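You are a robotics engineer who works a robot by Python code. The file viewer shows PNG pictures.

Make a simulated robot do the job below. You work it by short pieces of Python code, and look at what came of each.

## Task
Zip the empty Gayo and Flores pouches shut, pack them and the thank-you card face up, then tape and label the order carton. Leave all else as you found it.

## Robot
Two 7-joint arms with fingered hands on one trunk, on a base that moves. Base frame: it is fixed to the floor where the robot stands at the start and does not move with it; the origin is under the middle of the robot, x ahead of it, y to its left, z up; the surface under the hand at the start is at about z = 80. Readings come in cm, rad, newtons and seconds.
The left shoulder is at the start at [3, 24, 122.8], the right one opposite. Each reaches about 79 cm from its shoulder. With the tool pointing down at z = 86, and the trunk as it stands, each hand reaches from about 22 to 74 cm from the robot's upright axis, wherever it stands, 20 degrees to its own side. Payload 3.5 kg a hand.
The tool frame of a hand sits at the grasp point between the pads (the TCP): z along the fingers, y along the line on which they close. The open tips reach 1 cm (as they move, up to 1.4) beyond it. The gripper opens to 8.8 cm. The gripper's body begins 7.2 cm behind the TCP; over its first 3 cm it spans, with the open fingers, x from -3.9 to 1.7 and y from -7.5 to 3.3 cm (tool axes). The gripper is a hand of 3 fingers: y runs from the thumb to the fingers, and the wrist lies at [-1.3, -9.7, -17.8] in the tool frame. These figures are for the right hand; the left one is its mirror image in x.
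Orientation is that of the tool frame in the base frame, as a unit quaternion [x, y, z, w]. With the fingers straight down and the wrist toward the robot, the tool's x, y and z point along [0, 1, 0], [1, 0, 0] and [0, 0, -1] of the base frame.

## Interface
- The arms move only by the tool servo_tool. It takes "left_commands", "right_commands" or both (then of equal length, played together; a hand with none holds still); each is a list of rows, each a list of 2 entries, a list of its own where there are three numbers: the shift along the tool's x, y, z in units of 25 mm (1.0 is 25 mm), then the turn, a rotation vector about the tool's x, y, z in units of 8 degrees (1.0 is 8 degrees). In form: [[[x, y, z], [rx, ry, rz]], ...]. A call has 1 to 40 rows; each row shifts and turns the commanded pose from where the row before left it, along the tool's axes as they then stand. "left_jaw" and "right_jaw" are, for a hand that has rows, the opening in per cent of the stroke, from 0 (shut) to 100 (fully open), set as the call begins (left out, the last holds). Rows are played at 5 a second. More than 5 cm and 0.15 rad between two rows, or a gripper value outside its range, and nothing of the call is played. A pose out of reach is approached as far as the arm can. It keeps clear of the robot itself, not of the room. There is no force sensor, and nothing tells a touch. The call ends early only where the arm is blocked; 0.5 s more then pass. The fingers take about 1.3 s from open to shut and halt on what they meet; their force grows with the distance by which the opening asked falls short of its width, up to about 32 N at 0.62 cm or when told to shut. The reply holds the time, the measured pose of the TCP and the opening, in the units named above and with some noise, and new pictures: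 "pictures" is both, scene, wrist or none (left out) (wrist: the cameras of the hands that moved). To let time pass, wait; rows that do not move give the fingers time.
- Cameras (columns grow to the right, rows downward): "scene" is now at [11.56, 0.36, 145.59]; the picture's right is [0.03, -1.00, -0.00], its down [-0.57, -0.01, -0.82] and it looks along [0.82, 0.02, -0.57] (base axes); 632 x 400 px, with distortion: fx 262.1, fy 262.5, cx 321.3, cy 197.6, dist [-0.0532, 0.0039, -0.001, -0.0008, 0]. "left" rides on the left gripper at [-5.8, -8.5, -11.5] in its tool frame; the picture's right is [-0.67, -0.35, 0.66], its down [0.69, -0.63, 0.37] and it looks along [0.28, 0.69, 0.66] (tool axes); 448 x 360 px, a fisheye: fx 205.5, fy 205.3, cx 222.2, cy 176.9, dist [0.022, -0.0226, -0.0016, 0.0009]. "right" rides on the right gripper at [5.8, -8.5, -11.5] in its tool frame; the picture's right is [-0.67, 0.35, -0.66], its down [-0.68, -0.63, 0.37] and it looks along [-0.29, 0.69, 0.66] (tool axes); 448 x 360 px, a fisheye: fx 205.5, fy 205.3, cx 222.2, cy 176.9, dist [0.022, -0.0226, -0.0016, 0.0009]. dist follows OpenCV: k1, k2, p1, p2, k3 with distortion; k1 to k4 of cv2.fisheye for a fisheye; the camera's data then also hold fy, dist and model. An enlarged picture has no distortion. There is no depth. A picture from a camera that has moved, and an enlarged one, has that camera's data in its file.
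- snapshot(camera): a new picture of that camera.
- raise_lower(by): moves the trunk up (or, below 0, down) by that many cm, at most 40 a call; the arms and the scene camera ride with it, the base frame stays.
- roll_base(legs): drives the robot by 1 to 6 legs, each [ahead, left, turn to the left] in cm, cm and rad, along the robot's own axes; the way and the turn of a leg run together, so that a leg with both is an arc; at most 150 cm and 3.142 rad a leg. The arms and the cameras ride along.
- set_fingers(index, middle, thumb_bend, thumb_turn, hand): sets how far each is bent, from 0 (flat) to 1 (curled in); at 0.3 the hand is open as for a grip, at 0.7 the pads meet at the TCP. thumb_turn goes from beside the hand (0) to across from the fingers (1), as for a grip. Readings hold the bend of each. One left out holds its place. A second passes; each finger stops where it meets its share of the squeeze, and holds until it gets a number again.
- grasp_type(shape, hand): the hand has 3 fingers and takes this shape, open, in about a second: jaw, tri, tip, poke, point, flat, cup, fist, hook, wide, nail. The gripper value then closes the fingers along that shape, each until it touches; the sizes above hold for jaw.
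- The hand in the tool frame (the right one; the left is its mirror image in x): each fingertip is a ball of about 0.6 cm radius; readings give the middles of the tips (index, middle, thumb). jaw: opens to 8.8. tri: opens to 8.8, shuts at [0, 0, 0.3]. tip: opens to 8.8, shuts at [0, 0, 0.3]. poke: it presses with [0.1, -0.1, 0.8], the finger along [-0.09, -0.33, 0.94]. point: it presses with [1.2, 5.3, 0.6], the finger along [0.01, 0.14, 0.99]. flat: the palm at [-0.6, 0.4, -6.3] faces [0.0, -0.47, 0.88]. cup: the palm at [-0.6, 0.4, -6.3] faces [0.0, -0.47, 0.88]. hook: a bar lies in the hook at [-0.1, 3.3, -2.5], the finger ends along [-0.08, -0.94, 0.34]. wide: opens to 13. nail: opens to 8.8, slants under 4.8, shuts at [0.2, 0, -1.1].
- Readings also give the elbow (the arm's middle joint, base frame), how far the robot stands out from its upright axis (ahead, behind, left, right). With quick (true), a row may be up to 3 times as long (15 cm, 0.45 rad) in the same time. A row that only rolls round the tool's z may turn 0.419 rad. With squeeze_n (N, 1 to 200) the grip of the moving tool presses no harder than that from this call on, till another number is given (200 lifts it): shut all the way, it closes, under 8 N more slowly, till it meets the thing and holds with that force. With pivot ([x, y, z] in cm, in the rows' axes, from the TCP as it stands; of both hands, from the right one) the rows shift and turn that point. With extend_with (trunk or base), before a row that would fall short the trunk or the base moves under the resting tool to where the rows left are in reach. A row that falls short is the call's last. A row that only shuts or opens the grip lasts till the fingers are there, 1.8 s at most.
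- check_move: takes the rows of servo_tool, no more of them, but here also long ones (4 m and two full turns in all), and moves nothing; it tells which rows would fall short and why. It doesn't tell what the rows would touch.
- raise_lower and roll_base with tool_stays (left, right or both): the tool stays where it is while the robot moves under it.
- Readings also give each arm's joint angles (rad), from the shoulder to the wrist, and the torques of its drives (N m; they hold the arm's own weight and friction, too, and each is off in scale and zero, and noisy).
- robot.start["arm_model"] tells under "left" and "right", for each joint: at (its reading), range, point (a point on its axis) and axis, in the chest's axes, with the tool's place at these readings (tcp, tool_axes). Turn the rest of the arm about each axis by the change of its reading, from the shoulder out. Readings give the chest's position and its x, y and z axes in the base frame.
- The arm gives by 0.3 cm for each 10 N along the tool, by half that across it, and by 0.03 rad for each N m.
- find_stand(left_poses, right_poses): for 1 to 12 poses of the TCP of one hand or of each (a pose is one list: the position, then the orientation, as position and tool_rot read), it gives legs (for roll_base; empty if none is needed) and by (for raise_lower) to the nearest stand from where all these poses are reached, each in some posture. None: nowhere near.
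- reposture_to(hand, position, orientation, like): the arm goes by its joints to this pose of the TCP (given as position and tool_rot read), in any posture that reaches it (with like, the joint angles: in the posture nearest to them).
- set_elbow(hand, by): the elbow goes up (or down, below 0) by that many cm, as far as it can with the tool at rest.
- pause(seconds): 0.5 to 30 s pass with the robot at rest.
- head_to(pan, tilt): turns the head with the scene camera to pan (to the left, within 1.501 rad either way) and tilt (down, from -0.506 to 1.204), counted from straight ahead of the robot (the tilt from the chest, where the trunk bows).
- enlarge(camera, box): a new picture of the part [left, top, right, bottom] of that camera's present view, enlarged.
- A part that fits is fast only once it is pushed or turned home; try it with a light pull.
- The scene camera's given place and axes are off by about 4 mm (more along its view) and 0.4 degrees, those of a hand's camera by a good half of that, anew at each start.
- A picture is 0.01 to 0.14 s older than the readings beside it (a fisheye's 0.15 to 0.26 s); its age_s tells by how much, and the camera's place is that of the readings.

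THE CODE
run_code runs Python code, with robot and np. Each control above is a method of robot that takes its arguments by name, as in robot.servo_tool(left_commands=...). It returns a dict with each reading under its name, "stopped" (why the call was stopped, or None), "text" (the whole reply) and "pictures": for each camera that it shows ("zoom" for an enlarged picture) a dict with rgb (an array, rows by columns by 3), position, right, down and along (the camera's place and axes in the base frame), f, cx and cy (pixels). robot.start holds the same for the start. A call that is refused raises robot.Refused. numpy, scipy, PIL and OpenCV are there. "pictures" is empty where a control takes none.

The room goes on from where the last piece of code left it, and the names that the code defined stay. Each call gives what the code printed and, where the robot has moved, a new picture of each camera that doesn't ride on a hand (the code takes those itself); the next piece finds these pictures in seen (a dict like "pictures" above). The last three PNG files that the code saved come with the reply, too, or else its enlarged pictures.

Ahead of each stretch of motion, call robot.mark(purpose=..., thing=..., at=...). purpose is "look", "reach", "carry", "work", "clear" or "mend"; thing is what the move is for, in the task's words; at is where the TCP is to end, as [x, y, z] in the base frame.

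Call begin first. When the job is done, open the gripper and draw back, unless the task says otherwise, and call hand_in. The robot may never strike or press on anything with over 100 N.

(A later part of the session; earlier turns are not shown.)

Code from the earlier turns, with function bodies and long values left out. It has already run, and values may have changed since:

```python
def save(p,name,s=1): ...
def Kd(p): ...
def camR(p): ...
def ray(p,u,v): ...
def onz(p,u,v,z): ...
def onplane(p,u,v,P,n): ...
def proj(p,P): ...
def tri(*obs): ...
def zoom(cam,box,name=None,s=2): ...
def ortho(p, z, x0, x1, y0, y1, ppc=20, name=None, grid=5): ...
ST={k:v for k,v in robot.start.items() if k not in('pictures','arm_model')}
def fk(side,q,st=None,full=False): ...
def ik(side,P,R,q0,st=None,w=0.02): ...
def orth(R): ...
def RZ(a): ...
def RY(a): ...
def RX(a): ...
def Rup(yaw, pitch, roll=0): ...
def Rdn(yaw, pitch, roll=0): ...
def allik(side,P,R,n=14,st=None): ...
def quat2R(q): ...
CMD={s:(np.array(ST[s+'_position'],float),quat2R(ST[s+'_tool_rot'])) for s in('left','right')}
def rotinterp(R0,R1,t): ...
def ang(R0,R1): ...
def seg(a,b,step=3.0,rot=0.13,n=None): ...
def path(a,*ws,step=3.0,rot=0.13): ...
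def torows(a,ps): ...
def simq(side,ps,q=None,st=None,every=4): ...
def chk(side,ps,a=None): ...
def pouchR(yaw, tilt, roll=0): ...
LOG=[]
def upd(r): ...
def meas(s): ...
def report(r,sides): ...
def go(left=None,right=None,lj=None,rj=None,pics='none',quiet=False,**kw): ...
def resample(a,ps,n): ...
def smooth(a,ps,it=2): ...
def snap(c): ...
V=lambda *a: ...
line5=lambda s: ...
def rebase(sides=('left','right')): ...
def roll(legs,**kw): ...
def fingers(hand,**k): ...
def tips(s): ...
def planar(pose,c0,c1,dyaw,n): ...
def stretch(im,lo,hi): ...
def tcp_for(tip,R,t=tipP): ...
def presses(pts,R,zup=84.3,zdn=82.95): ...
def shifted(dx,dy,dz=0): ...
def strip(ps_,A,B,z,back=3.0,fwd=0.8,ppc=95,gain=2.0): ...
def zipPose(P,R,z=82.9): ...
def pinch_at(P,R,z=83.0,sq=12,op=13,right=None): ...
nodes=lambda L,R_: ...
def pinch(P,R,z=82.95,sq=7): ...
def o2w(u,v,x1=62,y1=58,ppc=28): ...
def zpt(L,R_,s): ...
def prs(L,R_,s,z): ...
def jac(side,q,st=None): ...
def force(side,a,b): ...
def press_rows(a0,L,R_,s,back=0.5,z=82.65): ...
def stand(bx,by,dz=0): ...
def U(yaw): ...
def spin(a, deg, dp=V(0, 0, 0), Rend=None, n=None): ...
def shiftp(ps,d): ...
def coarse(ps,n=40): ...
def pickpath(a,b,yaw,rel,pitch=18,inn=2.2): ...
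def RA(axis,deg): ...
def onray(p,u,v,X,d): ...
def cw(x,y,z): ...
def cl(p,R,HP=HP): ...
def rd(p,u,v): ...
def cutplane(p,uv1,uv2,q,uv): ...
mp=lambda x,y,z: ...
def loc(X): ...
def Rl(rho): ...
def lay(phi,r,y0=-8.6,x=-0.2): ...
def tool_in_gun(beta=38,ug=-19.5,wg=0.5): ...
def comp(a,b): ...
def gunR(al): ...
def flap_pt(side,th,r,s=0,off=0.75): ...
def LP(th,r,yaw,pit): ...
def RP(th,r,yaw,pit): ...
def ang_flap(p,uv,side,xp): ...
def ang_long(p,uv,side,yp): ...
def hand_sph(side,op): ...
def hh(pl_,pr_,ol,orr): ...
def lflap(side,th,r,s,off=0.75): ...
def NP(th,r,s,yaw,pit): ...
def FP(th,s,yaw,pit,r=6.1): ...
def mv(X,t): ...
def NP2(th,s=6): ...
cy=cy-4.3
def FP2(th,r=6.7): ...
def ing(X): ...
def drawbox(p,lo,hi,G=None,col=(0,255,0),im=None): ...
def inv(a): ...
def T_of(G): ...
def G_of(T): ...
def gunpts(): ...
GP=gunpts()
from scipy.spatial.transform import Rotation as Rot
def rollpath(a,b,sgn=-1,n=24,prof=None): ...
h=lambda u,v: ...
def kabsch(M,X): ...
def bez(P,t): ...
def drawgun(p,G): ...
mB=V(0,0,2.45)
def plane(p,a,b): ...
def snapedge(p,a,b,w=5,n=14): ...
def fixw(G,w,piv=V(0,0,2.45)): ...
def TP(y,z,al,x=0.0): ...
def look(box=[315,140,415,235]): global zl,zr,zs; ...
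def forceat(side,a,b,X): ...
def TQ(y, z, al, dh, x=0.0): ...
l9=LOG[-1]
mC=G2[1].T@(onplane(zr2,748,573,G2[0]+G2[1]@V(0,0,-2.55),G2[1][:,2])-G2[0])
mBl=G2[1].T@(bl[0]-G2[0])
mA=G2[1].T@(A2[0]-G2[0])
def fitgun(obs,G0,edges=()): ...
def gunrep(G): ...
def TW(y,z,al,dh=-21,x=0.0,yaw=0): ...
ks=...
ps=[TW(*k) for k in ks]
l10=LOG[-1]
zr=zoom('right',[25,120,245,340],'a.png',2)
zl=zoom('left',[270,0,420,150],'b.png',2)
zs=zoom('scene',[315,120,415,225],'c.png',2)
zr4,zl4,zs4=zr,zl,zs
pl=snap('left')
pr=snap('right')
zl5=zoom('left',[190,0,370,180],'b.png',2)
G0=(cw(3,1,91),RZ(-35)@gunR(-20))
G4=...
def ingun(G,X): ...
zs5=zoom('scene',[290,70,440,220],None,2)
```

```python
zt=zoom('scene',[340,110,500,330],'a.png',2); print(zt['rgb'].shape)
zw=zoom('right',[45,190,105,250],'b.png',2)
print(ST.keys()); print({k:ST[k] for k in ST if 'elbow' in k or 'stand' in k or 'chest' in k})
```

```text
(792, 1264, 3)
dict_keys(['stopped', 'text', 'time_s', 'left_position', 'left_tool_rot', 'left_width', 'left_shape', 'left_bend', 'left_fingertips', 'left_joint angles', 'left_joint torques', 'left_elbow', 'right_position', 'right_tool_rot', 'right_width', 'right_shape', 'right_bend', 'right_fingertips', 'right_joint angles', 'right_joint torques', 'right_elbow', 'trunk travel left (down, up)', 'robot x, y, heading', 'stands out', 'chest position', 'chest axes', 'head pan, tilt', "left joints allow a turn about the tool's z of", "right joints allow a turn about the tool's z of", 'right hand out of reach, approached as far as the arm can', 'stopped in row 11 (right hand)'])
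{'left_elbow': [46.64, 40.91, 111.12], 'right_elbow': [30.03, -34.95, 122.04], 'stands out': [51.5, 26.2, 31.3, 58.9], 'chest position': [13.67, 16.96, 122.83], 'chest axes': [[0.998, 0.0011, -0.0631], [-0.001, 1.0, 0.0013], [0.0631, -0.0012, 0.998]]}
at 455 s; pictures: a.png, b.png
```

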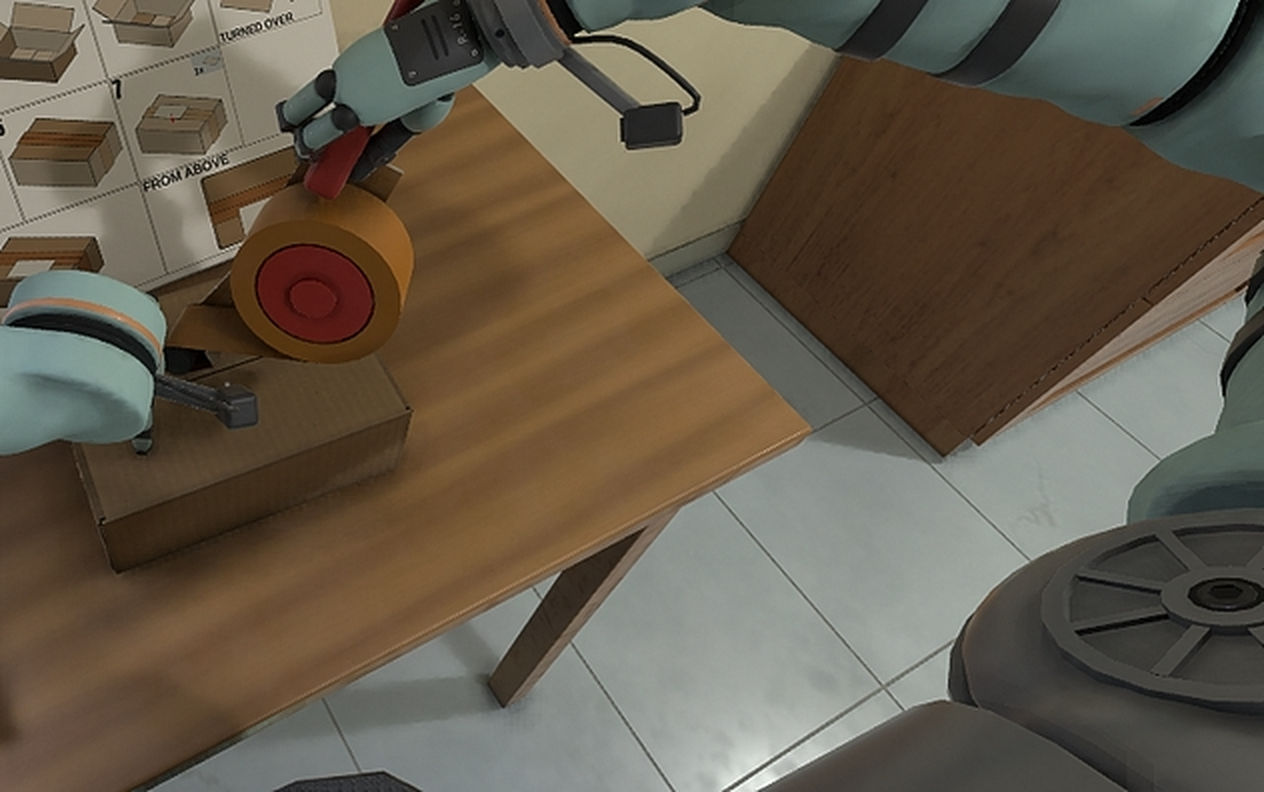

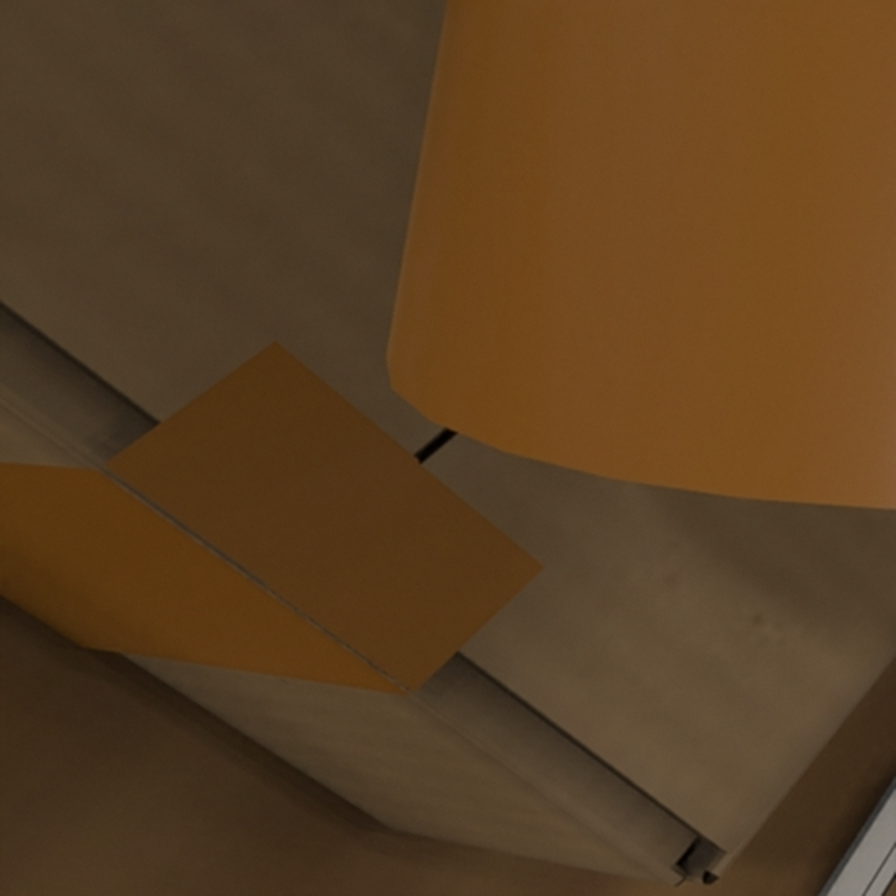

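```python
E0=onz(zt,810,429,80);E1=onz(zt,472,86,80);E2=onz(zt,130,787,80); print(E0,E1,E2)
TG4=comp(inv(G4),meas('right'))
def hookT(phi,ug=-22.5,c=V(0,2.2,-3.4)):
    # phi=0: tool z = -w ; phi=28: palm flat on the handle's open side
    R=np.c_[V(1,0,0),V(0,-1,0),V(0,0,-1)]@RX(-phi); return V(ug,3.9,0.85)-R@c,R
print(hookT(28)[1]@V(0,-.47,.88), hookT(28)[0]+hookT(28)[1]@V(-1.3,-9.7,-17.8))
q_now=np.array(ST['right_joint angles'])
def Gflat(yaw,grip): R=RZ(yaw); return V(*grip,82.85)-R@V(-22.5,3.9,0),R
for yaw,grip in[(10,(44,-24)),(35,(45,-31)),(55,(47,-38)),(75,(52,-42)),(95,(54,-42.5))]:
    G=Gflat(yaw,grip); print('yaw',yaw,'roller',G[0],'com',G[0]+G[1]@V(-12,4,0))
    T=comp(G,TG4); q,e=ik('right',*T,q_now); print('  pinch',T[0],'wrist',T[0]+T[1]@V(-1.3,-9.7,-17.8),q,round(e,2))
    for phi in(0,14,28):
        T=comp(G,hookT(phi)); q2,e=ik('right',*T,q); print('  hook',phi,T[0],'wrist',T[0]+T[1]@V(-1.3,-9.7,-17.8),q2,round(e,2))
```

```text
[ 42.91 -41.66  80.  ] [ 91.22 -37.47  80.  ] [37.84 16.93 80.  ]
[ 0.  0. -1.] [-23.8   21.17   7.98]
yaw 10 roller [ 66.84 -23.93  82.85] com [ 54.32 -22.08  82.85]
  pinch [ 47.41 -24.59  83.33] wrist [ 27.91 -19.01  84.45] [-0.51  0.45 -0.13  1.83 -1.57 -0.72  3.  ] 1.61
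  hook 0 [ 43.62 -21.83  80.3 ] wrist [ 40.65 -12.51  98.1 ] [-0.17 -0.07  0.18  2.09  0.01 -1.9   1.67] 0.0
  hook 14 [ 43.77 -22.71  79.87] wrist [40.11 -9.42 94.79] [-0.22 -0.1   0.09  2.01 -0.39 -1.68  1.72] 0.0
  hook 28 [ 43.94 -23.66  79.67] wrist [39.72 -7.22 90.83] [-0.24 -0.17  0.07  1.89 -0.8  -1.49  1.83] 0.0
yaw 35 roller [ 65.67 -21.29  82.85] com [ 53.54 -24.9   82.85]
  pinch [ 48.34 -30.09  83.33] wrist [ 28.31 -33.27  84.45] [-0.34  0.3   0.47  1.45 -0.87  0.83  1.42] 0.0
  hook 0 [ 43.74 -29.2   80.3 ] wrist [ 37.11 -22.    98.1 ] [-0.2   0.02  0.46  2.07  0.28 -1.52  0.94] 0.0
  hook 14 [ 44.25 -29.93  79.87] wrist [ 35.31 -19.43  94.79] [-0.28 -0.05  0.39  2.04 -0.08 -1.12  0.93] 0.0
  hook 28 [ 44.8  -30.72  79.67] wrist [ 34.03 -17.6   90.83] [-0.3  -0.17  0.42  1.95 -0.54 -0.69  0.99] 0.0
yaw 55 roller [ 63.1  -21.81  82.85] com [ 52.94 -29.34  82.85]
  pinch [ 49.83 -36.    83.33] wrist [ 32.1  -45.84  84.45] [-0.09  0.75  0.18  0.8  -0.77  1.43  1.16] 0.0
  hook 0 [ 45.2  -36.74  80.3 ] wrist [ 36.51 -32.24  98.1 ] [-0.35  1.3  -0.26  1.83  0.56 -0.84  1.61] 0.0
  hook 14 [ 45.93 -37.25  79.87] wrist [ 33.94 -30.44  94.79] [-0.45  0.83  0.05  1.83  0.21 -0.8   1.33] 0.0
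  hook 28 [ 46.72 -37.8   79.67] wrist [ 32.11 -29.16  90.83] [-0.43  0.49  0.22  1.76 -0.22 -0.51  1.18] 0.0
yaw 75 roller [ 61.59 -21.28  82.85] com [ 54.62 -31.83  82.85]
  pinch [ 53.97 -39.15  83.33] wrist [ 40.68 -54.47  84.45] [ 0.45  0.96 -1.51  0.2   0.19  2.05  0.74] 4.9
  hook 0 [ 49.87 -41.43  80.3 ] wrist [ 40.17 -40.18  98.1 ] [ 0.23  1.56 -1.04  1.51  0.47 -0.18  1.45] 0.0
  hook 14 [ 50.73 -41.66  79.87] wrist [ 37.15 -39.37  94.79] [ 0.52  0.87 -2.57  0.03  1.41  0.97  1.17] 11.0
  hook 28 [ 51.67 -41.91  79.67] wrist [ 34.98 -38.79  90.83] [ 0.62  1.45 -1.83  1.44  1.82  1.01 -0.36] 0.0
yaw 95 roller [ 55.92 -19.75  82.85] com [ 52.99 -32.05  82.85]
  pinch [ 54.88 -39.15  83.33] wrist [ 47.62 -58.09  84.45] [ 0.54  0.99 -1.51  0.2  -0.21  2.29  0.61] 9.51
  hook 0 [ 51.81 -42.69  80.3 ] wrist [ 42.26 -44.83  98.1 ] [ 0.67  1.52 -1.62  1.25  0.35  0.31  1.2 ] 0.0
  hook 14 [ 52.69 -42.61  79.87] wrist [ 39.14 -45.11  94.79] [ 0.38  1.46 -1.31  1.21  0.81  0.48  0.56] 0.0
  hook 28 [ 53.66 -42.53  79.67] wrist [ 36.91 -45.3   90.83] [ 0.37  1.37 -1.4   1.1   1.01  0.84  0.21] 0.0
at 455 s; pictures: none, as the robot has not moved
```

```python
def Gtilt(Gf,e,lift=0):
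    tip=V(1.0,0,-2.85); P=Gf[0]+Gf[1]@tip; R=Gf[1]@RY(e); return P+V(0,0,lift)-R@tip,R
yawG=25; R_=RZ(yawG); edgeP=V(42.9-0.087*(-29+41.7),-29,82.85); Gf=(edgeP-R_@V(-18.6,3.9,0),R_); print(Gf[0],Gf[0]+R_@V(-10.75,6.06,0))
def Gpath(a,*ws,**k): return path(a,*ws,**k)
Ga=(G4[0]+V(0,-7,2.0),G4[1]); 
Gb=Gtilt(Gf,62,6.5); Gc=Gtilt(Gf,40,1.8); Gd=Gtilt(Gf,20,0.5); Ge=Gtilt(Gf,0,0.1)
Ts=[comp(g,TG4) for g in(Ga,Gb,Gc,Gd,Ge)]
print([t[0] for t in Ts]); print([np.degrees(Rot.from_matrix(b[1]@a[1].T).as_rotvec()).round() for a,b in zip(Ts[:-1],Ts[1:])])
ps=path(meas('right'),*Ts,step=2.2,rot=.11); print(len(ps)); q=simq('right',ps,every=3)
for p in ps[::3]:
    G=comp(p,inv(TG4)); X=G[0]+GP@G[1].T; print(G[0],X.min(0),X.max(0))
for phi in(10,28):
    TH=hookT(phi); q1,e=ik('right',*comp(Gf,TH),q); print('phi',phi,q1,e)
    key=[(cw(0,-19,88),0),(cw(0,-12.6,84),0),(cw(0,-12.6,88.5),0),(cw(0,-11,89.8),5),(cw(0,0,89.8),10),(cw(0,10.5,89.8),20),(cw(0,12.3,88.4),60),(cw(0,12.3,83.5),60),(cw(0,12.3,83.5),20)]
    full=path(comp(Gf,TH),*[comp((p,gunR(al)),TH) for p,al in key]); simq('right',full,q1,every=4)
```

```text
[ 60.3  -24.67  82.85] [ 48.   -23.72  82.85]
[array([ 59.08, -11.11, 110.45]), array([ 54.11, -24.55, 105.93]), array([ 47.94, -27.43,  97.36]), array([ 43.85, -29.33,  90.55]), array([ 41.71, -30.33,  83.43])]
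[array([  20.,   16., -109.]), array([  9., -20.,   0.]), array([  8., -18.,  -0.]), array([  8., -18.,  -0.])]
35
0 [ 59.08  -5.86 108.95] [ 0.72  1.47 -0.58  2.06 -1.41  0.91  1.71] 0.0
3 [ 59.08 -11.11 110.45] [ 0.6   1.57 -0.46  1.97 -1.21  1.    1.46] 0.0
6 [ 58.25 -13.35 109.7 ] [ 0.43  1.75 -0.42  2.09 -1.16  0.64  1.85] 0.0
9 [ 57.42 -15.59 108.94] [ 0.36  1.92 -0.48  2.2  -1.43  0.34  2.53] 0.01
11 [ 56.87 -17.08 108.44] [ 1.22  1.97 -1.38  2.27 -1.81  0.36  3.  ] 1.07
12 [ 56.59 -17.83 108.19] [ 2.44  2.1  -2.57  2.27 -2.01  0.56  3.  ] 1.83
13 [ 56.32 -18.58 107.94] [ 2.5   2.21 -2.57  2.28 -2.08  0.7   3.  ] 2.96
14 [ 56.04 -19.32 107.69] [ 2.57  2.34 -2.57  2.32 -2.19  0.88  3.  ] 3.92
15 [ 55.77 -20.07 107.44] [ 2.65  2.47 -2.57  2.35 -2.33  1.07  3.  ] 4.65
16 [ 55.49 -20.82 107.19] [ 2.72  2.57 -2.57  2.37 -2.44  1.24  3.  ] 5.18
17 [ 55.21 -21.56 106.94] [ 2.77  2.57 -2.57  2.33 -2.47  1.35  3.  ] 5.95
18 [ 54.94 -22.31 106.69] [ 2.82  2.57 -2.57  2.3  -2.52  1.47  3.  ] 6.94
19 [ 54.66 -23.06 106.44] [ 2.88  2.57 -2.57  2.28 -2.59  1.61  3.  ] 7.99
20 [ 54.38 -23.8  106.19] [ 2.93  2.57 -2.57  2.26 -2.68  1.77  3.  ] 8.98
21 [ 54.11 -24.55 105.93] [ 2.97  2.57 -2.57  2.25 -2.78  1.92  3.  ] 9.84
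22 [ 52.88 -25.13 104.22] [ 2.94  2.57 -2.57  2.19 -2.69  1.81  3.  ] 11.03
23 [ 51.64 -25.7  102.51] [ 2.82  2.57 -2.57  2.08 -2.46  1.5   3.  ] 12.5
24 [ 50.41 -26.28 100.79] [ 2.19  2.57 -2.53  2.07 -1.7   0.42  3.  ] 12.65
27 [ 46.92 -27.9   95.66] [ 1.54  1.98 -2.57  2.35 -0.46 -1.07  2.93] 0.01
28 [ 45.9  -28.38  93.96] [ 1.5   2.01 -2.57  2.34 -0.55 -1.07  3.  ] 2.46
29 [ 44.87 -28.86  92.26] [ 1.5   2.06 -2.57  2.35 -0.6  -1.02  3.  ] 5.6
30 [ 43.85 -29.33  90.55] [ 1.5   2.11 -2.57  2.36 -0.64 -0.98  3.  ] 8.74
31 [ 43.31 -29.58  88.77] [ 1.51  2.15 -2.57  2.36 -0.66 -0.94  3.  ] 11.89
32 [ 42.78 -29.83  86.99] [ 1.53  2.2  -2.57  2.37 -0.68 -0.9   3.  ] 15.02
33 [ 42.25 -30.08  85.21] [ 1.55  2.25 -2.57  2.37 -0.7  -0.84  3.  ] 18.14
34 [ 41.71 -30.33  83.43] [ 1.59  2.33 -2.57  2.36 -0.74 -0.75  3.  ] 21.23
[61.48  2.71 91.67] [ 51.92 -12.08  89.89] [ 64.3    5.24 119.72]
[61.48 -2.54 93.17] [ 51.92 -17.33  91.39] [ 64.3   -0.01 121.22]
[62.55 -4.87 92.74] [ 50.45 -19.62  90.8 ] [ 64.98  -2.08 120.38]
[63.51 -7.8  92.21] [ 49.93 -21.42  90.12] [ 65.32  -4.94 119.57]
[ 64.18 -11.27  91.54] [ 49.95 -23.11  89.33] [ 65.56  -8.4  118.79]
[ 64.39 -15.14  90.73] [ 49.53 -24.7   88.44] [ 66.44 -10.68 118.04]
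[ 64.03 -19.24  89.78] [ 48.42 -25.98  87.45] [ 66.58 -12.   117.33]
[ 63.06 -23.39  88.72] [ 47.58 -27.98  86.39] [ 65.86 -14.   116.64]
[ 62.72 -23.55  86.  ] [ 42.09 -29.57  83.32] [ 65.37 -15.09 110.39]
[ 62.11 -23.83  84.23] [ 37.15 -31.87  81.33] [ 64.47 -16.21 103.55]
[ 61.24 -24.24  83.52] [ 33.09 -33.77  80.57] [ 63.18 -17.28  96.08]
[ 60.73 -24.47  83.06] [ 31.17 -34.67  80.26] [ 62.13 -17.99  88.  ]
phi 10 [ 0.03  1.39 -1.03  2.19  0.57 -1.82  3.  ] 0.0001524601135434926
0 [ 38.75 -28.87  81.36] [ 0.04  1.37 -1.04  2.21  0.52 -1.93  2.98] 0.0
4 [ 43.36 -27.48  86.91] [ 0.13  1.36 -1.17  2.26  0.21 -2.13  2.78] 0.0
8 [ 47.96 -26.09  92.46] [ 0.31  1.45 -1.39  2.26 -0.19 -2.05  2.5 ] 0.0
12 [ 52.57 -24.7   98.01] [ 0.52  1.59 -1.57  2.21 -0.65 -1.76  2.23] 0.0
16 [ 57.18 -23.31 103.56] [ 0.72  1.73 -1.61  2.09 -1.16 -1.35  2.12] 0.0
20 [ 61.79 -21.92 109.11] [ 0.93  1.79 -1.55  1.88 -1.84 -1.04  2.35] 0.0
24 [ 62.92 -15.18 106.5 ] [ 0.95  1.66 -1.53  1.93 -1.89 -0.88  2.15] 0.0
28 [ 62.91 -11.59 112.69] [ 1.08  1.76 -1.46  2.12 -1.9  -0.58  2.05] 0.0
32 [ 62.87  -1.19 112.87] [ 1.27  1.56 -1.54  2.29 -0.97 -0.42  1.  ] 0.01
36 [ 62.83  10.14 112.85] [ 1.66  1.18 -1.81  2.32 -0.18 -0.78  0.51] 0.0
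40 [ 62.79  20.52 110.41] [ 1.9   0.72 -1.9   2.15  0.34 -1.01  0.35] 0.0
44 [ 62.76  29.66 105.6 ] [ 2.11  0.24 -1.99  1.78  0.87 -0.96  0.05] 0.0
48 [ 62.76  29.58 100.66] [ 1.97  0.19 -2.02  1.73  0.75 -1.02  0.12] 0.0
52 [ 62.8   20.12 105.35] [ 1.71  0.7  -1.9   2.11  0.12 -1.07  0.45] 0.0
53 [ 62.8   17.75 106.52] [ 1.64  0.81 -1.87  2.16 -0.05 -1.03  0.53] 0.0
phi 28 [-0.16  1.12 -0.85  2.06  0.3  -2.13  3.  ] 8.993936020031275e-05
0 [ 39.26 -29.88  81.07] [-0.13  1.12 -0.9   2.06  0.22 -2.18  2.98] 0.0
4 [ 43.82 -28.06  86.67] [ 0.02  1.21 -1.14  2.06 -0.13 -2.25  2.85] 0.0
8 [ 48.39 -26.25  92.28] [ 0.25  1.35 -1.41  2.03 -0.5  -2.15  2.67] 0.0
12 [ 52.96 -24.43  97.89] [ 0.51  1.51 -1.63  1.96 -0.94 -1.88  2.49] 0.0
16 [ 57.53 -22.62 103.49] [ 0.78  1.65 -1.7   1.83 -1.46 -1.54  2.48] 0.0
20 [ 62.1 -20.8 109.1] [ 1.07  1.67 -1.68  1.61 -2.06 -1.38  2.77] 0.0
24 [ 63.22 -13.95 106.5 ] [ 1.12  1.56 -1.68  1.67 -2.19 -1.2   2.62] 0.0
28 [ 63.21 -10.37 112.58] [ 1.29  1.67 -1.66  1.88 -2.36 -0.92  2.68] 0.0
32 [ 63.17   0.03 112.67] [ 1.33  1.53 -1.57  2.08 -2.33 -0.47  2.39] 0.0
36 [ 63.13  11.31 112.52] [ 1.24  1.22 -1.27  2.15 -2.41  0.13  2.14] 0.0
40 [ 63.09  22.26 109.37] [ 1.47  0.82 -1.39  2.02 -2.56  0.64  2.05] 0.0
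44 [ 63.06  32.56 103.33] [ 1.76  0.3  -1.61  1.57 -2.32  0.96  1.78] 0.0
48 [ 63.07  28.01 100.98] [ 1.52  0.51 -1.54  1.78 -2.63  0.8   1.99] 0.0
52 [ 63.1   18.91 106.1 ] [ 1.13  0.89 -1.24  2.03 -2.75  0.39  2.16] 0.0
at 455 s; pictures: none, as the robot has not moved
```

```python
def mkpath(yawG,gy,e1,yaw1,lift1):
    R_=RZ(yawG); edgeP=V(42.9-0.087*(gy+41.7),gy,82.85); Gf=(edgeP-R_@V(-18.6,3.9,0),R_)
    Gf1=(Gf[0]+V(0,0,0),RZ(yaw1))
    Gs=[Ga,Gtilt(Gf1,e1,lift1),Gtilt((Gf[0],RZ((yaw1+yawG)/2)),45,2.5),Gtilt((Gf[0],RZ(yawG+3)),22,0.6),Gtilt(Gf,0,0.1)]
    return Gf,path(meas('right'),*[comp(g,TG4) for g in Gs],step=2.4,rot=.115)
for args in[(30,-30,65,75,6),(30,-30,65,55,6),(35,-32,60,90,6)]:
    Gf,ps=mkpath(*args); print(args,len(ps),Gf[0]); q=simq('right',ps,every=4); chk('right',ps[:40],meas('right'))
```

```text
(30, -30, 65, 75, 6) 28 [ 59.94 -24.08  82.85]
0 [ 59.08  -5.86 108.95] [ 0.72  1.47 -0.58  2.06 -1.41  0.91  1.71] 0.0
4 [ 58.79 -12.77 109.98] [ 0.53  1.63 -0.43  1.98 -1.17  0.92  1.54] 0.0
8 [ 57.61 -19.43 108.1 ] [ 0.31  1.89 -0.43  2.01 -0.96  0.59  1.84] 0.0
12 [ 56.43 -26.09 106.22] [ 0.17  2.06 -0.48  1.98 -0.94  0.39  2.26] 0.0
16 [ 53.12 -29.76 101.8 ] [ 0.98  2.07 -1.53  2.06 -0.31  0.08  1.91] 0.04
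19 [ 49.81 -31.04  97.59] [ 1.84  2.18 -2.57  2.08 -1.3  -0.21  3.  ] 0.71
20 [ 48.5  -30.98  96.01] [ 1.72  2.14 -2.57  2.13 -1.12 -0.45  3.  ] 1.8
21 [ 47.2  -30.91  94.43] [ 1.63  2.12 -2.57  2.19 -0.98 -0.63  3.  ] 3.5
22 [ 45.9  -30.85  92.85] [ 1.57  2.12 -2.57  2.24 -0.88 -0.74  3.  ] 5.62
23 [ 44.6  -30.78  91.27] [ 1.55  2.14 -2.57  2.29 -0.81 -0.8   3.  ] 8.0
24 [ 43.93 -30.92  89.31] [ 1.55  2.17 -2.57  2.31 -0.79 -0.81  3.  ] 11.37
25 [ 43.26 -31.06  87.35] [ 1.55  2.2  -2.57  2.32 -0.79 -0.79  3.  ] 14.75
26 [ 42.59 -31.2   85.39] [ 1.58  2.26 -2.57  2.33 -0.8  -0.74  3.  ] 18.12
27 [ 41.91 -31.33  83.43] [ 1.64  2.39 -2.57  2.33 -0.85 -0.61  3.  ] 21.45
every row is in reach
right fingertips at the last pose, as now bent (base frame): [[42.8, -31.9, 84.3], [42.0, -32.6, 83.2], [41.4, -29.5, 83.7]]
(30, -30, 65, 55, 6) 30 [ 59.94 -24.08  82.85]
0 [ 59.08  -5.86 108.95] [ 0.72  1.47 -0.58  2.06 -1.41  0.91  1.71] 0.0
4 [ 58.77 -12.27 110.09] [ 0.53  1.63 -0.44  2.   -1.18  0.9   1.57] 0.0
8 [ 57.55 -16.92 108.64] [ 0.35  1.89 -0.46  2.11 -1.12  0.48  2.07] 0.0
12 [ 56.33 -21.57 107.2 ] [ 0.    2.17 -0.32  2.15 -1.47  0.16  3.  ] 0.03
16 [ 55.1  -26.23 105.75] [-0.3   2.57 -0.33  2.14 -0.58 -0.18  2.86] 0.01
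20 [ 50.02 -29.47  99.17] [ 0.02  2.16 -0.86  2.22 -0.7  -0.57  3.  ] 0.01
23 [ 46.77 -30.26  94.43] [ 1.59  2.1  -2.57  2.22 -0.89 -0.72  3.  ] 2.71
24 [ 45.68 -30.52  92.85] [ 1.56  2.11 -2.57  2.26 -0.84 -0.78  3.  ] 5.31
25 [ 44.6  -30.78  91.27] [ 1.55  2.14 -2.57  2.29 -0.81 -0.8   3.  ] 8.0
26 [ 43.93 -30.92  89.31] [ 1.55  2.17 -2.57  2.31 -0.79 -0.81  3.  ] 11.37
27 [ 43.26 -31.06  87.35] [ 1.55  2.2  -2.57  2.32 -0.79 -0.79  3.  ] 14.75
28 [ 42.59 -31.2   85.39] [ 1.58  2.26 -2.57  2.33 -0.8  -0.74  3.  ] 18.12
29 [ 41.91 -31.33  83.43] [ 1.64  2.39 -2.57  2.33 -0.85 -0.61  3.  ] 21.45
every row is in reach
right fingertips at the last pose, as now bent (base frame): [[42.8, -31.9, 84.3], [42.0, -32.6, 83.3], [41.4, -29.5, 83.7]]
(35, -32, 60, 90, 6) 28 [ 59.53 -24.53  82.85]
0 [ 59.08  -5.86 108.95] [ 0.72  1.47 -0.58  2.06 -1.41  0.91  1.71] 0.0
4 [ 58.83 -13.29 109.87] [ 0.52  1.62 -0.43  1.95 -1.15  0.96  1.48] 0.0
8 [ 57.81 -22.03 107.53] [ 0.24  1.82 -0.36  1.84 -0.86  0.82  1.53] 0.0
12 [ 56.8  -30.76 105.19] [ 0.12  1.89 -0.42  1.67 -0.7   0.8   1.63] 0.0
16 [ 53.   -32.54 100.37] [ 0.22  2.03 -0.92  1.83  0.48  0.48  0.95] 0.01
20 [ 48.44 -32.76  95.22] [ 0.19  1.96 -1.22  1.94  1.28  0.81  0.12] 0.0
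24 [ 44.18 -32.74  89.31] [ 0.03  1.7  -1.31  1.83  1.25  1.34 -0.09] 0.0
27 [ 42.2  -33.33  83.43] [-0.03  1.33 -1.29  1.42  0.97  1.7   0.01] 0.0
every row is in reach
right fingertips at the last pose, as now bent (base frame): [[43.1, -33.8, 84.3], [42.4, -34.6, 83.3], [41.5, -31.5, 83.7]]
at 455 s; pictures: scene
```

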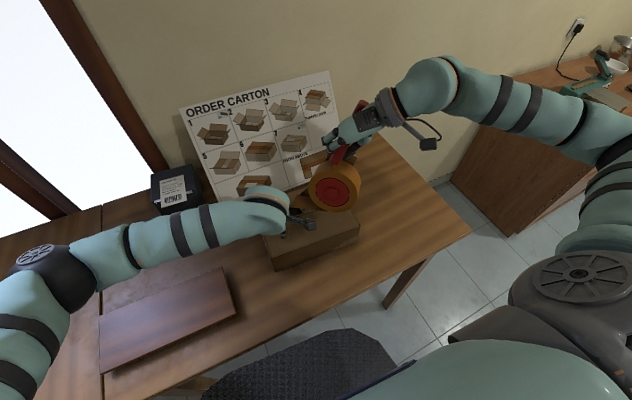

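```python
CMD['right']=meas('right')
R_=RZ(35); edgeP=V(42.9-0.087*(-32+41.7),-32,82.85); Gf=(edgeP-R_@V(-18.6,3.9,0),R_)
Gs=[Ga,Gtilt((Gf[0],RZ(90)),60,6),Gtilt((Gf[0],RZ(62)),45,2.5)]
ps=smooth(CMD['right'],path(CMD['right'],(*comp(Gs[0],TG4),1.4),*[comp(g,TG4) for g in Gs[1:]],step=2.2,rot=.10),2)
robot.mark(purpose='mend',thing='tape gun (lay it down to grip it anew)',at=[float(x) for x in comp(Gf,TG4)[0]])
r=go(right=ps); print(ST['right_fingertips'],ST['right_bend'])
G=comp(meas('right'),inv(TG4))
zr=zoom('right',[25,120,245,340],None,2); save(drawgun(zr,G),'a.png')
zs=zoom('scene',[345,140,495,280],None,2); save(drawgun(zs,G),'c.png')
```

```text
t 460.4 stopped: None
  right [ 52.19 -33.09  99.19] err [ 0.21 -0.17  0.02] rot [-0.13  0.49  0.33] w 1.37 q [ 0.21  2.04 -0.99  1.86  0.75  0.48  0.75]
[[0.16, 1.3, 0.23], [-0.91, 0.99, 0.16], [0.81, -1.41, 0.23]] [0.63, 0.69, 0.61, 0.97]
at 460 s; pictures: scene, a.png, c.png
```

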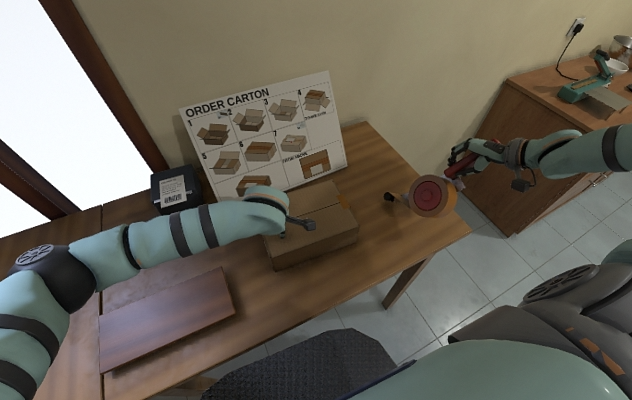

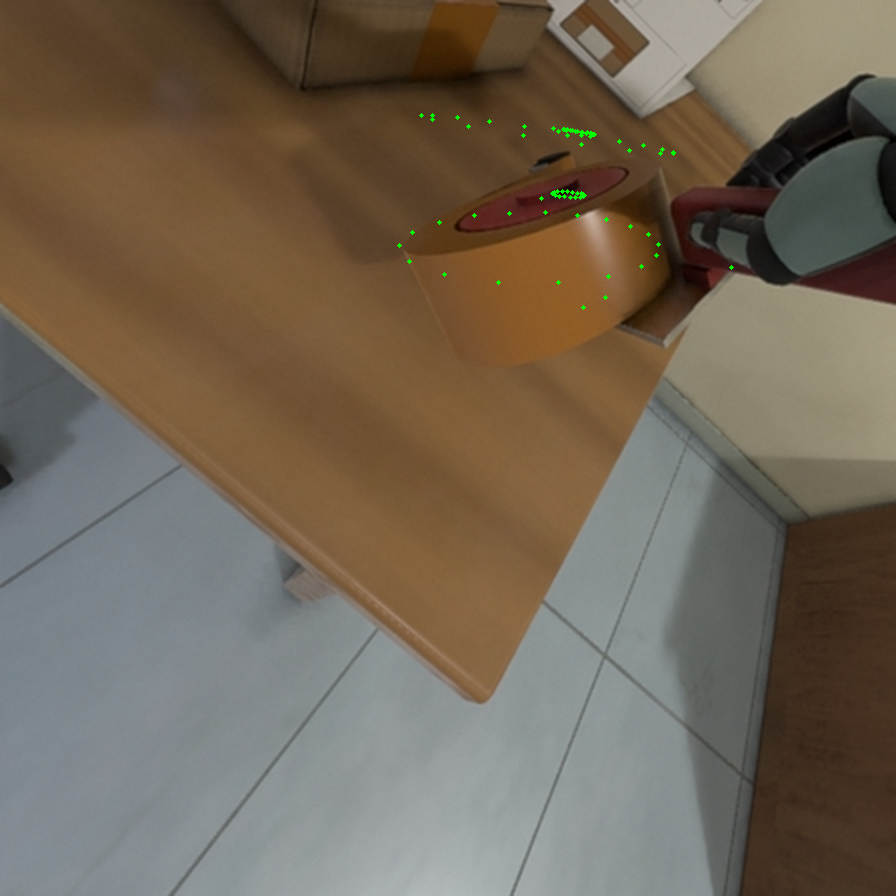

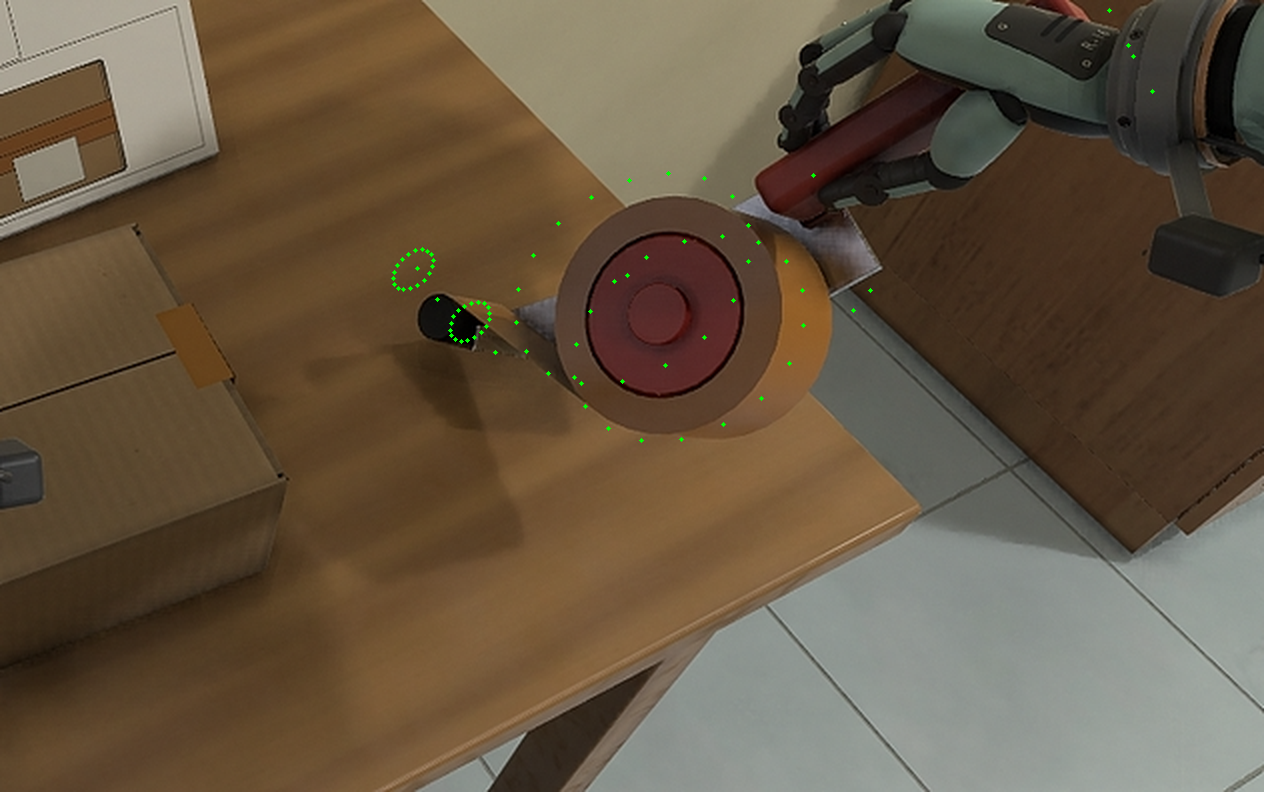

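```python
G5=fitgun([(zs,mA,656,314),(zs,mB,438,317),(zr,mB,552,159),(zr,mA,540,193),(zr,mC,665,343),(zs,mC,881,268)],G,[(zr,(408,258),(455,350))])
TG5=comp(inv(G5),meas('right')); print(TG5,[ingun(G5,t) for t in tips('right')]); print(G5); print((G5[0]+GP@G5[1].T)[:,2].min())
zw=zoom('right',[90,95,180,185],'b.png',2)
save(drawgun(zs,G5),'c.png')
Gs=[Gtilt((Gf[0],RZ(45)),24,0.7),Gtilt((Gf[0],RZ(36)),8,0.25),Gtilt(Gf,0,0.1)]
ps=path(CMD['right'],*[comp(g,TG5) for g in Gs],step=1.8,rot=.09); simq('right',ps); chk('right',ps)
T=ps[-1]; S=hand_sph('right',.2); X=T[0]+S[:,:3]@T[1].T; print(np.c_[X,X[:,2]-S[:,3]].round(1))
```

```text
res [0.24 0.14 0.11 0.29 0.16 0.1 ] [0.]
roller [ -0.61 -26.58  83.8 ] alpha -32.6 w yaw -88.1 pitch 32.2 TCP in gun [-19.16   3.24   0.48] tool z in gun [ 0.92 -0.06 -0.38]
(array([-19.16,   3.24,   0.48]), array([[ 0.37,  0.08,  0.92],
       [ 0.34, -0.94, -0.06],
       [ 0.86,  0.34, -0.38]])) [array([-18.79,   2.06,   0.98]), array([-19.28,   1.98,  -0.02]), array([-18.75,   4.82,   0.61])]
(array([ 59.46, -23.69,  83.8 ]), array([[ 0.21, -0.98, -0.03],
       [ 0.53,  0.09,  0.85],
       [-0.82, -0.2 ,  0.53]]))
81.3567241813491
0 [ 51.37 -32.99  98.45] [ 0.22  2.02 -1.04  1.88  0.92  0.51  0.62] 0.0
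4 [ 48.93 -33.26  95.56] [ 0.17  1.97 -1.17  1.9   1.24  0.72  0.43] 0.0
8 [ 46.49 -33.53  92.67] [ 0.1   1.88 -1.24  1.91  1.4   0.93  0.41] 0.0
12 [ 43.47 -32.99  87.75] [-0.02  1.63 -1.27  1.79  1.32  1.31  0.36] 0.0
15 [ 41.98 -32.87  83.43] [-0.06  1.37 -1.26  1.52  1.14  1.54  0.44] 0.0
every row is in reach
right fingertips at the last pose, as now bent (base frame): [[43.1, -33.7, 84.0], [42.6, -34.2, 83.0], [41.5, -31.5, 83.7]]
[[ 43.2 -33.6  84.3  83.6]
 [ 43.  -34.3  83.1  82.4]
 [ 42.7 -35.3  84.5  83.2]
 [ 42.2 -36.8  85.4  83.9]
 [ 40.2 -37.3  85.9  84.3]
 [ 38.3 -37.6  86.3  84.3]
 [ 34.9 -36.8  86.1  83.4]
 [ 41.2 -31.7  82.8  82.2]
 [ 38.6 -32.4  83.6  82.7]
 [ 35.5 -32.9  84.3  82.6]
 [ 32.4 -34.5  85.   82.5]
 [ 30.  -35.5  84.9  81.1]
 [ 25.9 -35.2  85.3  80.8]
 [ 21.9 -35.   85.7  80.7]
 [ 28.4 -29.3  89.8  87.6]
 [ 28.3 -31.7  88.   86.8]]
at 460 s; pictures: scene, b.png, c.png
```

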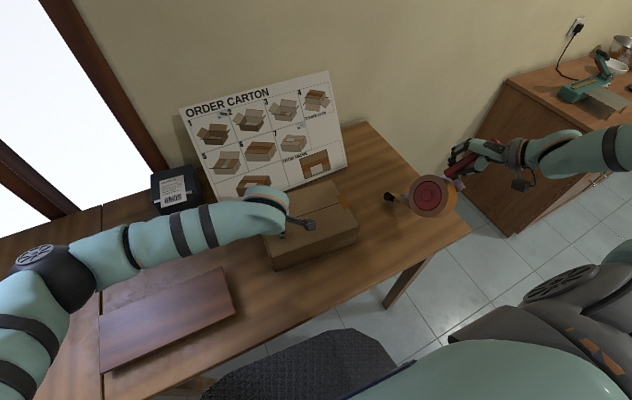

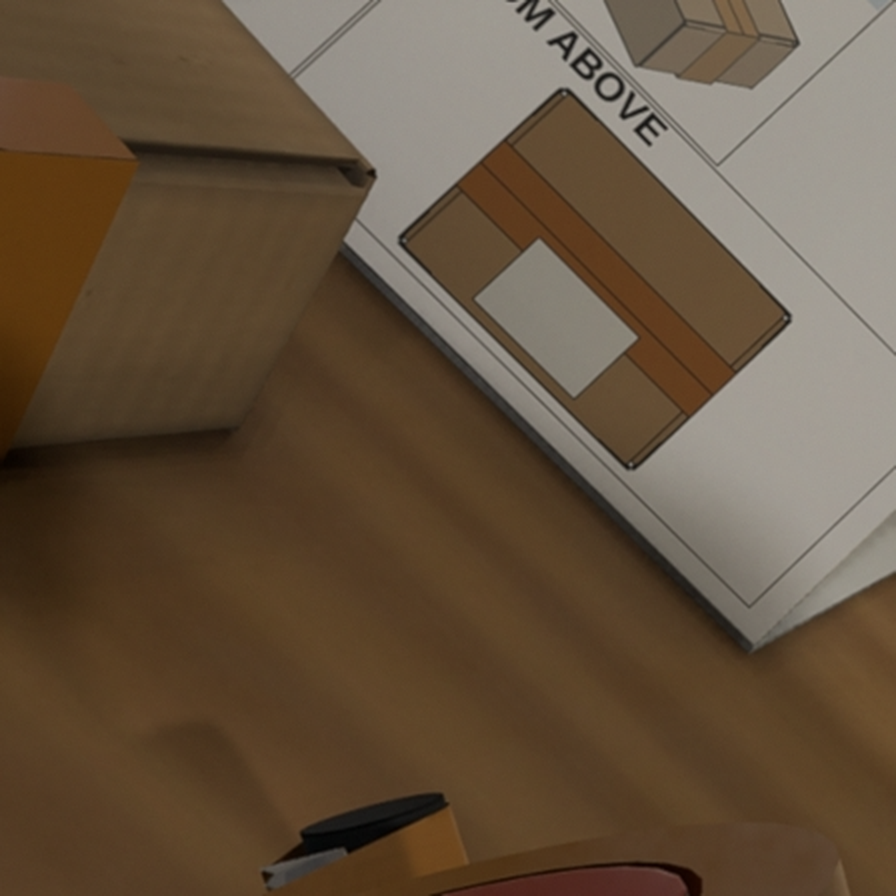

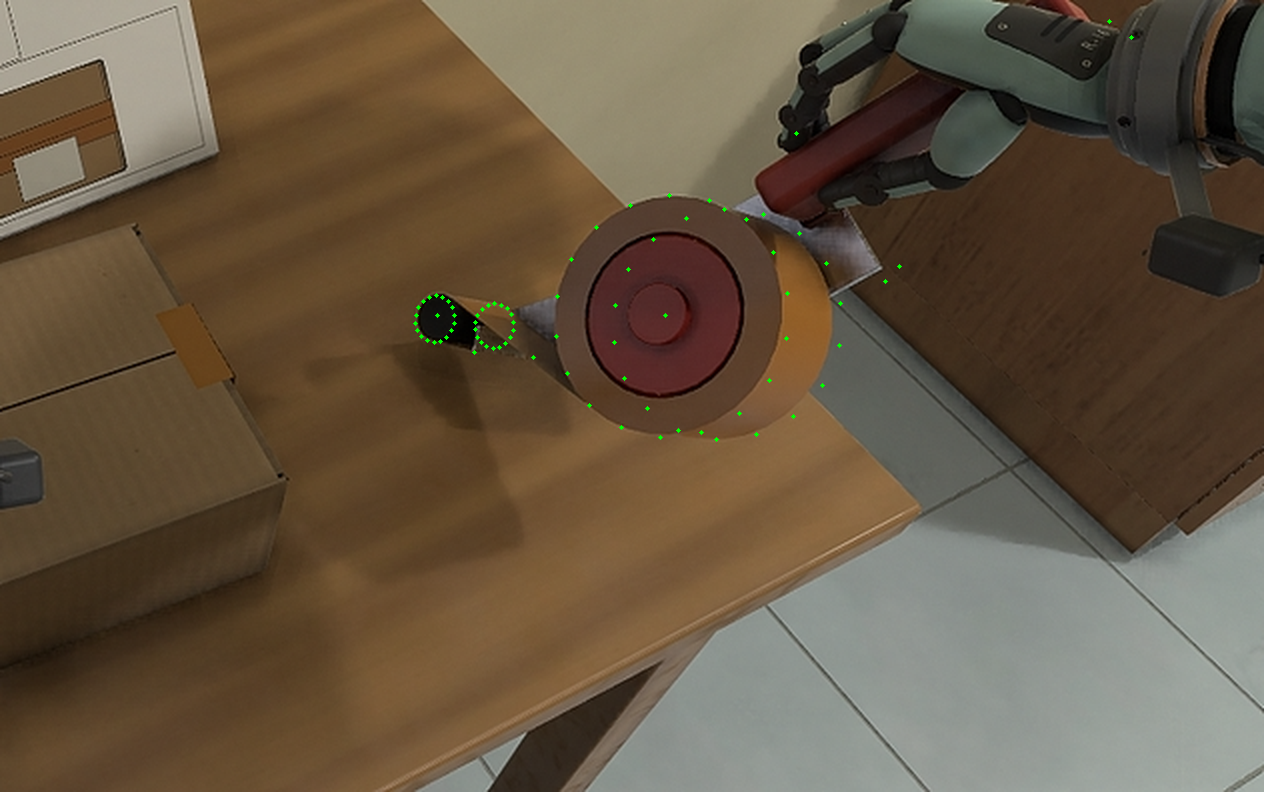

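```python
Gf=(Gf[0]+V(0.5,0.6,0),Gf[1])
Gs=[Gtilt((Gf[0],RZ(45)),24,0.7),Gtilt((Gf[0],RZ(36)),8,0.25),Gtilt(Gf,0,0.15)]
ps=smooth(CMD['right'],path(CMD['right'],*[comp(g,TG5) for g in Gs[:2]],(*comp(Gs[2],TG5),0.9),step=1.8,rot=.09),1)
r=go(right=ps); print(ST['right_fingertips'],ST['right_bend'])
G=comp(meas('right'),inv(TG5))
zr=zoom('right',[25,120,245,340],None,2); save(drawgun(zr,G),'a.png')
zs=zoom('scene',[370,170,500,300],None,2); save(drawgun(zs,G),'c.png')
```

```text
t 464.3 stopped: None
  right [ 42.53 -32.41  83.61] err [ 0.05 -0.14  0.13] rot [0.14 0.1  0.14] w 1.4 q [-0.05  1.38 -1.26  1.55  1.15  1.53  0.43]
[[0.33, 1.37, 0.36], [-0.88, 1.16, 0.17], [0.59, -1.45, 0.18]] [0.63, 0.67, 0.61, 0.98]
at 464 s; pictures: scene, a.png, c.png
```

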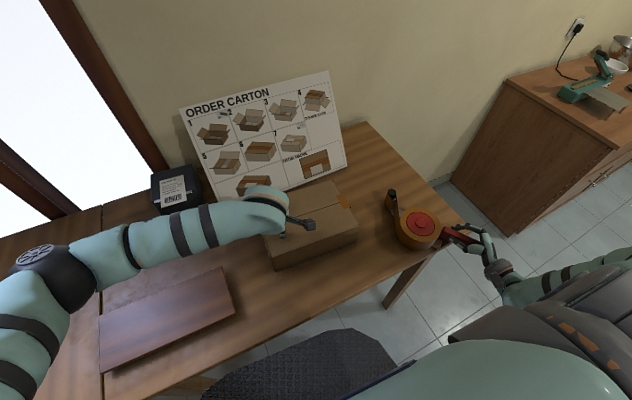

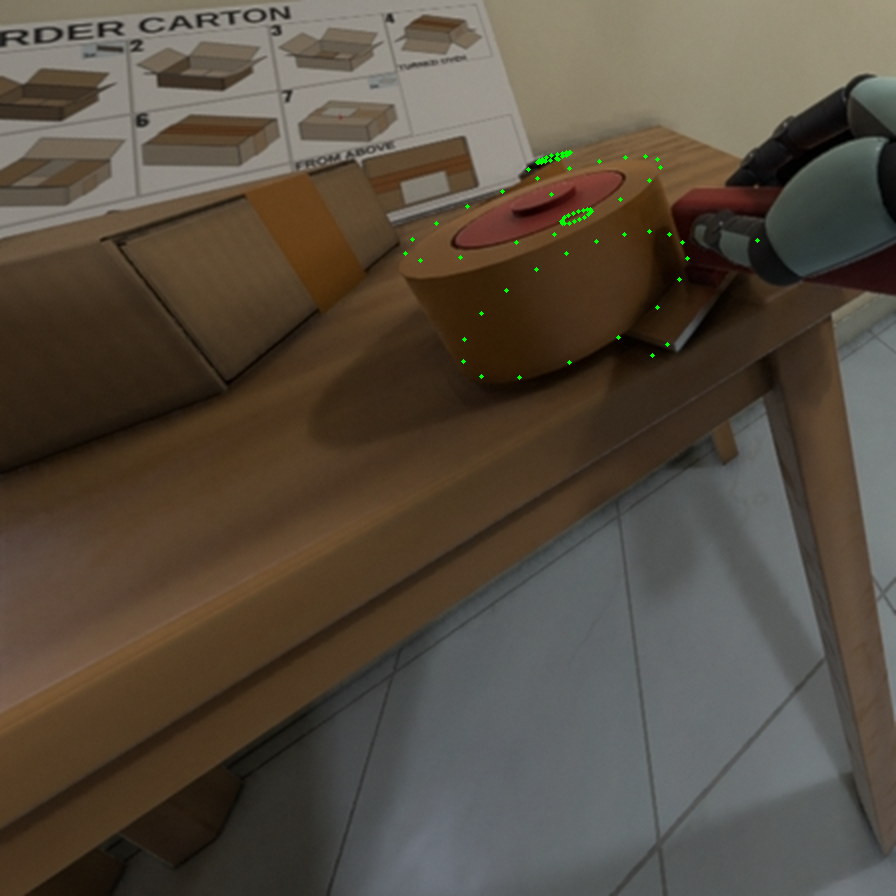

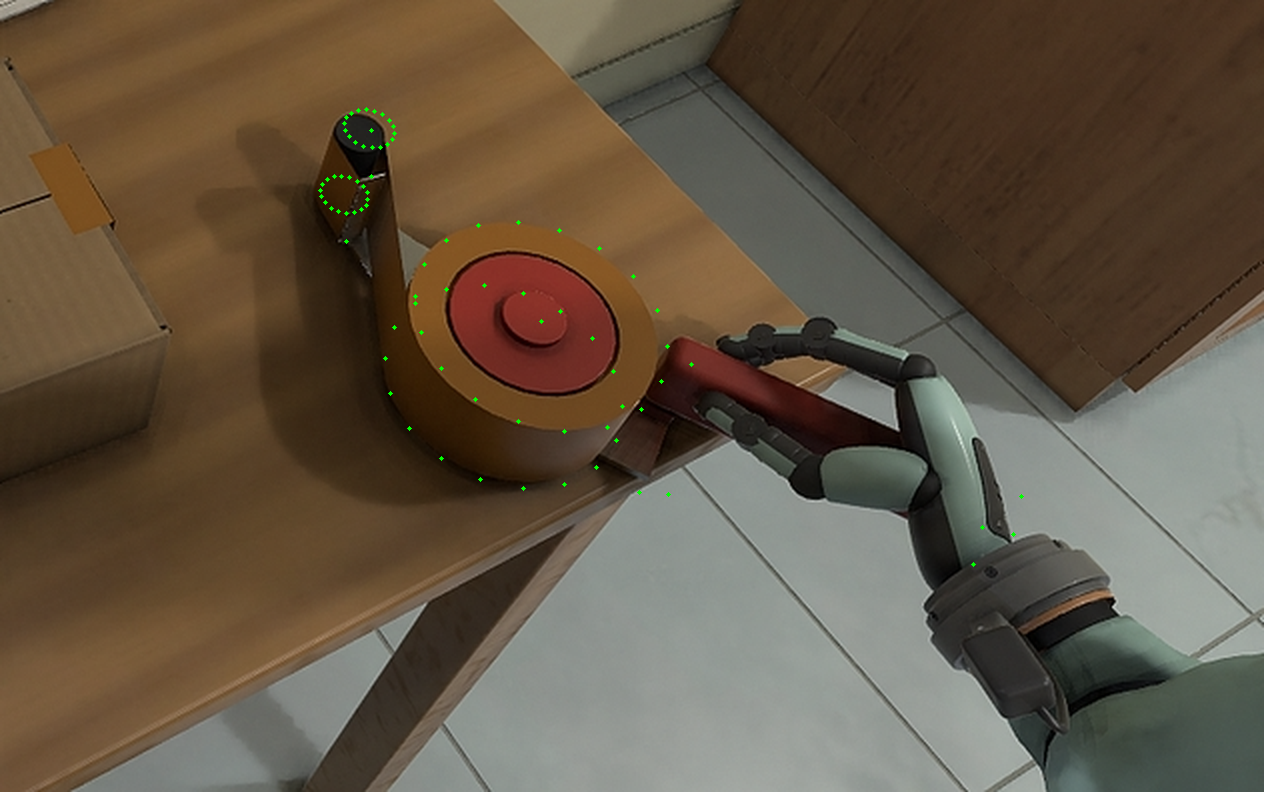

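```python
T=meas('right')
for nm,uv,xx in[('MCP',(915,368),1.6),('PIP',(818,331),1.4),('DIP',(761,337),1.1),('tip',(727,346),.4),('tCMC',(925,487),1.6),('tMCP',(808,478),1.2),('tIP',(745,428),1.2),('ttip',(707,404),.6),('palm1',(897,400),1.2),('palm2',(905,445),1.2)]:
    X=onplane(zs,*uv,T[0]+T[1][:,0]*xx,T[1][:,0]); print(nm,(T[1].T@(X-T[0])).round(2))
robot.mark(purpose='clear',thing='tape gun',at=[float(x) for x in CMD['right'][0]+V(0,0,6)])
r=go(right=[CMD['right']]*4,rj=55)
zs=zoom('scene',[370,170,500,300],'c.png',2); zr=zoom('right',[25,120,245,340],'a.png',2); print(ST['right_fingertips'],ST['right_bend'])
```

```text
MCP [ 1.6   2.73 -6.57]
PIP [ 1.4   3.33 -2.74]
DIP [ 1.1   2.51 -0.69]
tip [0.4  1.94 0.61]
tCMC [ 1.6  -2.09 -8.17]
tMCP [ 1.2  -3.07 -4.17]
tIP [ 1.2  -1.77 -1.34]
ttip [ 0.6  -1.02  0.51]
palm1 [ 1.2   1.31 -6.28]
palm2 [ 1.2  -0.49 -7.04]
t 467.1 stopped: None
  right [ 42.66 -32.53  83.54] err [ 0.18 -0.26  0.06] rot [ 0.17  0.41 -0.1 ] w 4.83 q [-0.05  1.38 -1.27  1.54  1.16  1.52  0.43]
[[0.5, 3.02, 0.24], [-0.91, 3.02, 0.39], [-0.04, -3.12, 0.34]] [0.48, 0.48, 0.48, 1.0]
at 467 s; pictures: scene, c.png, a.png
```

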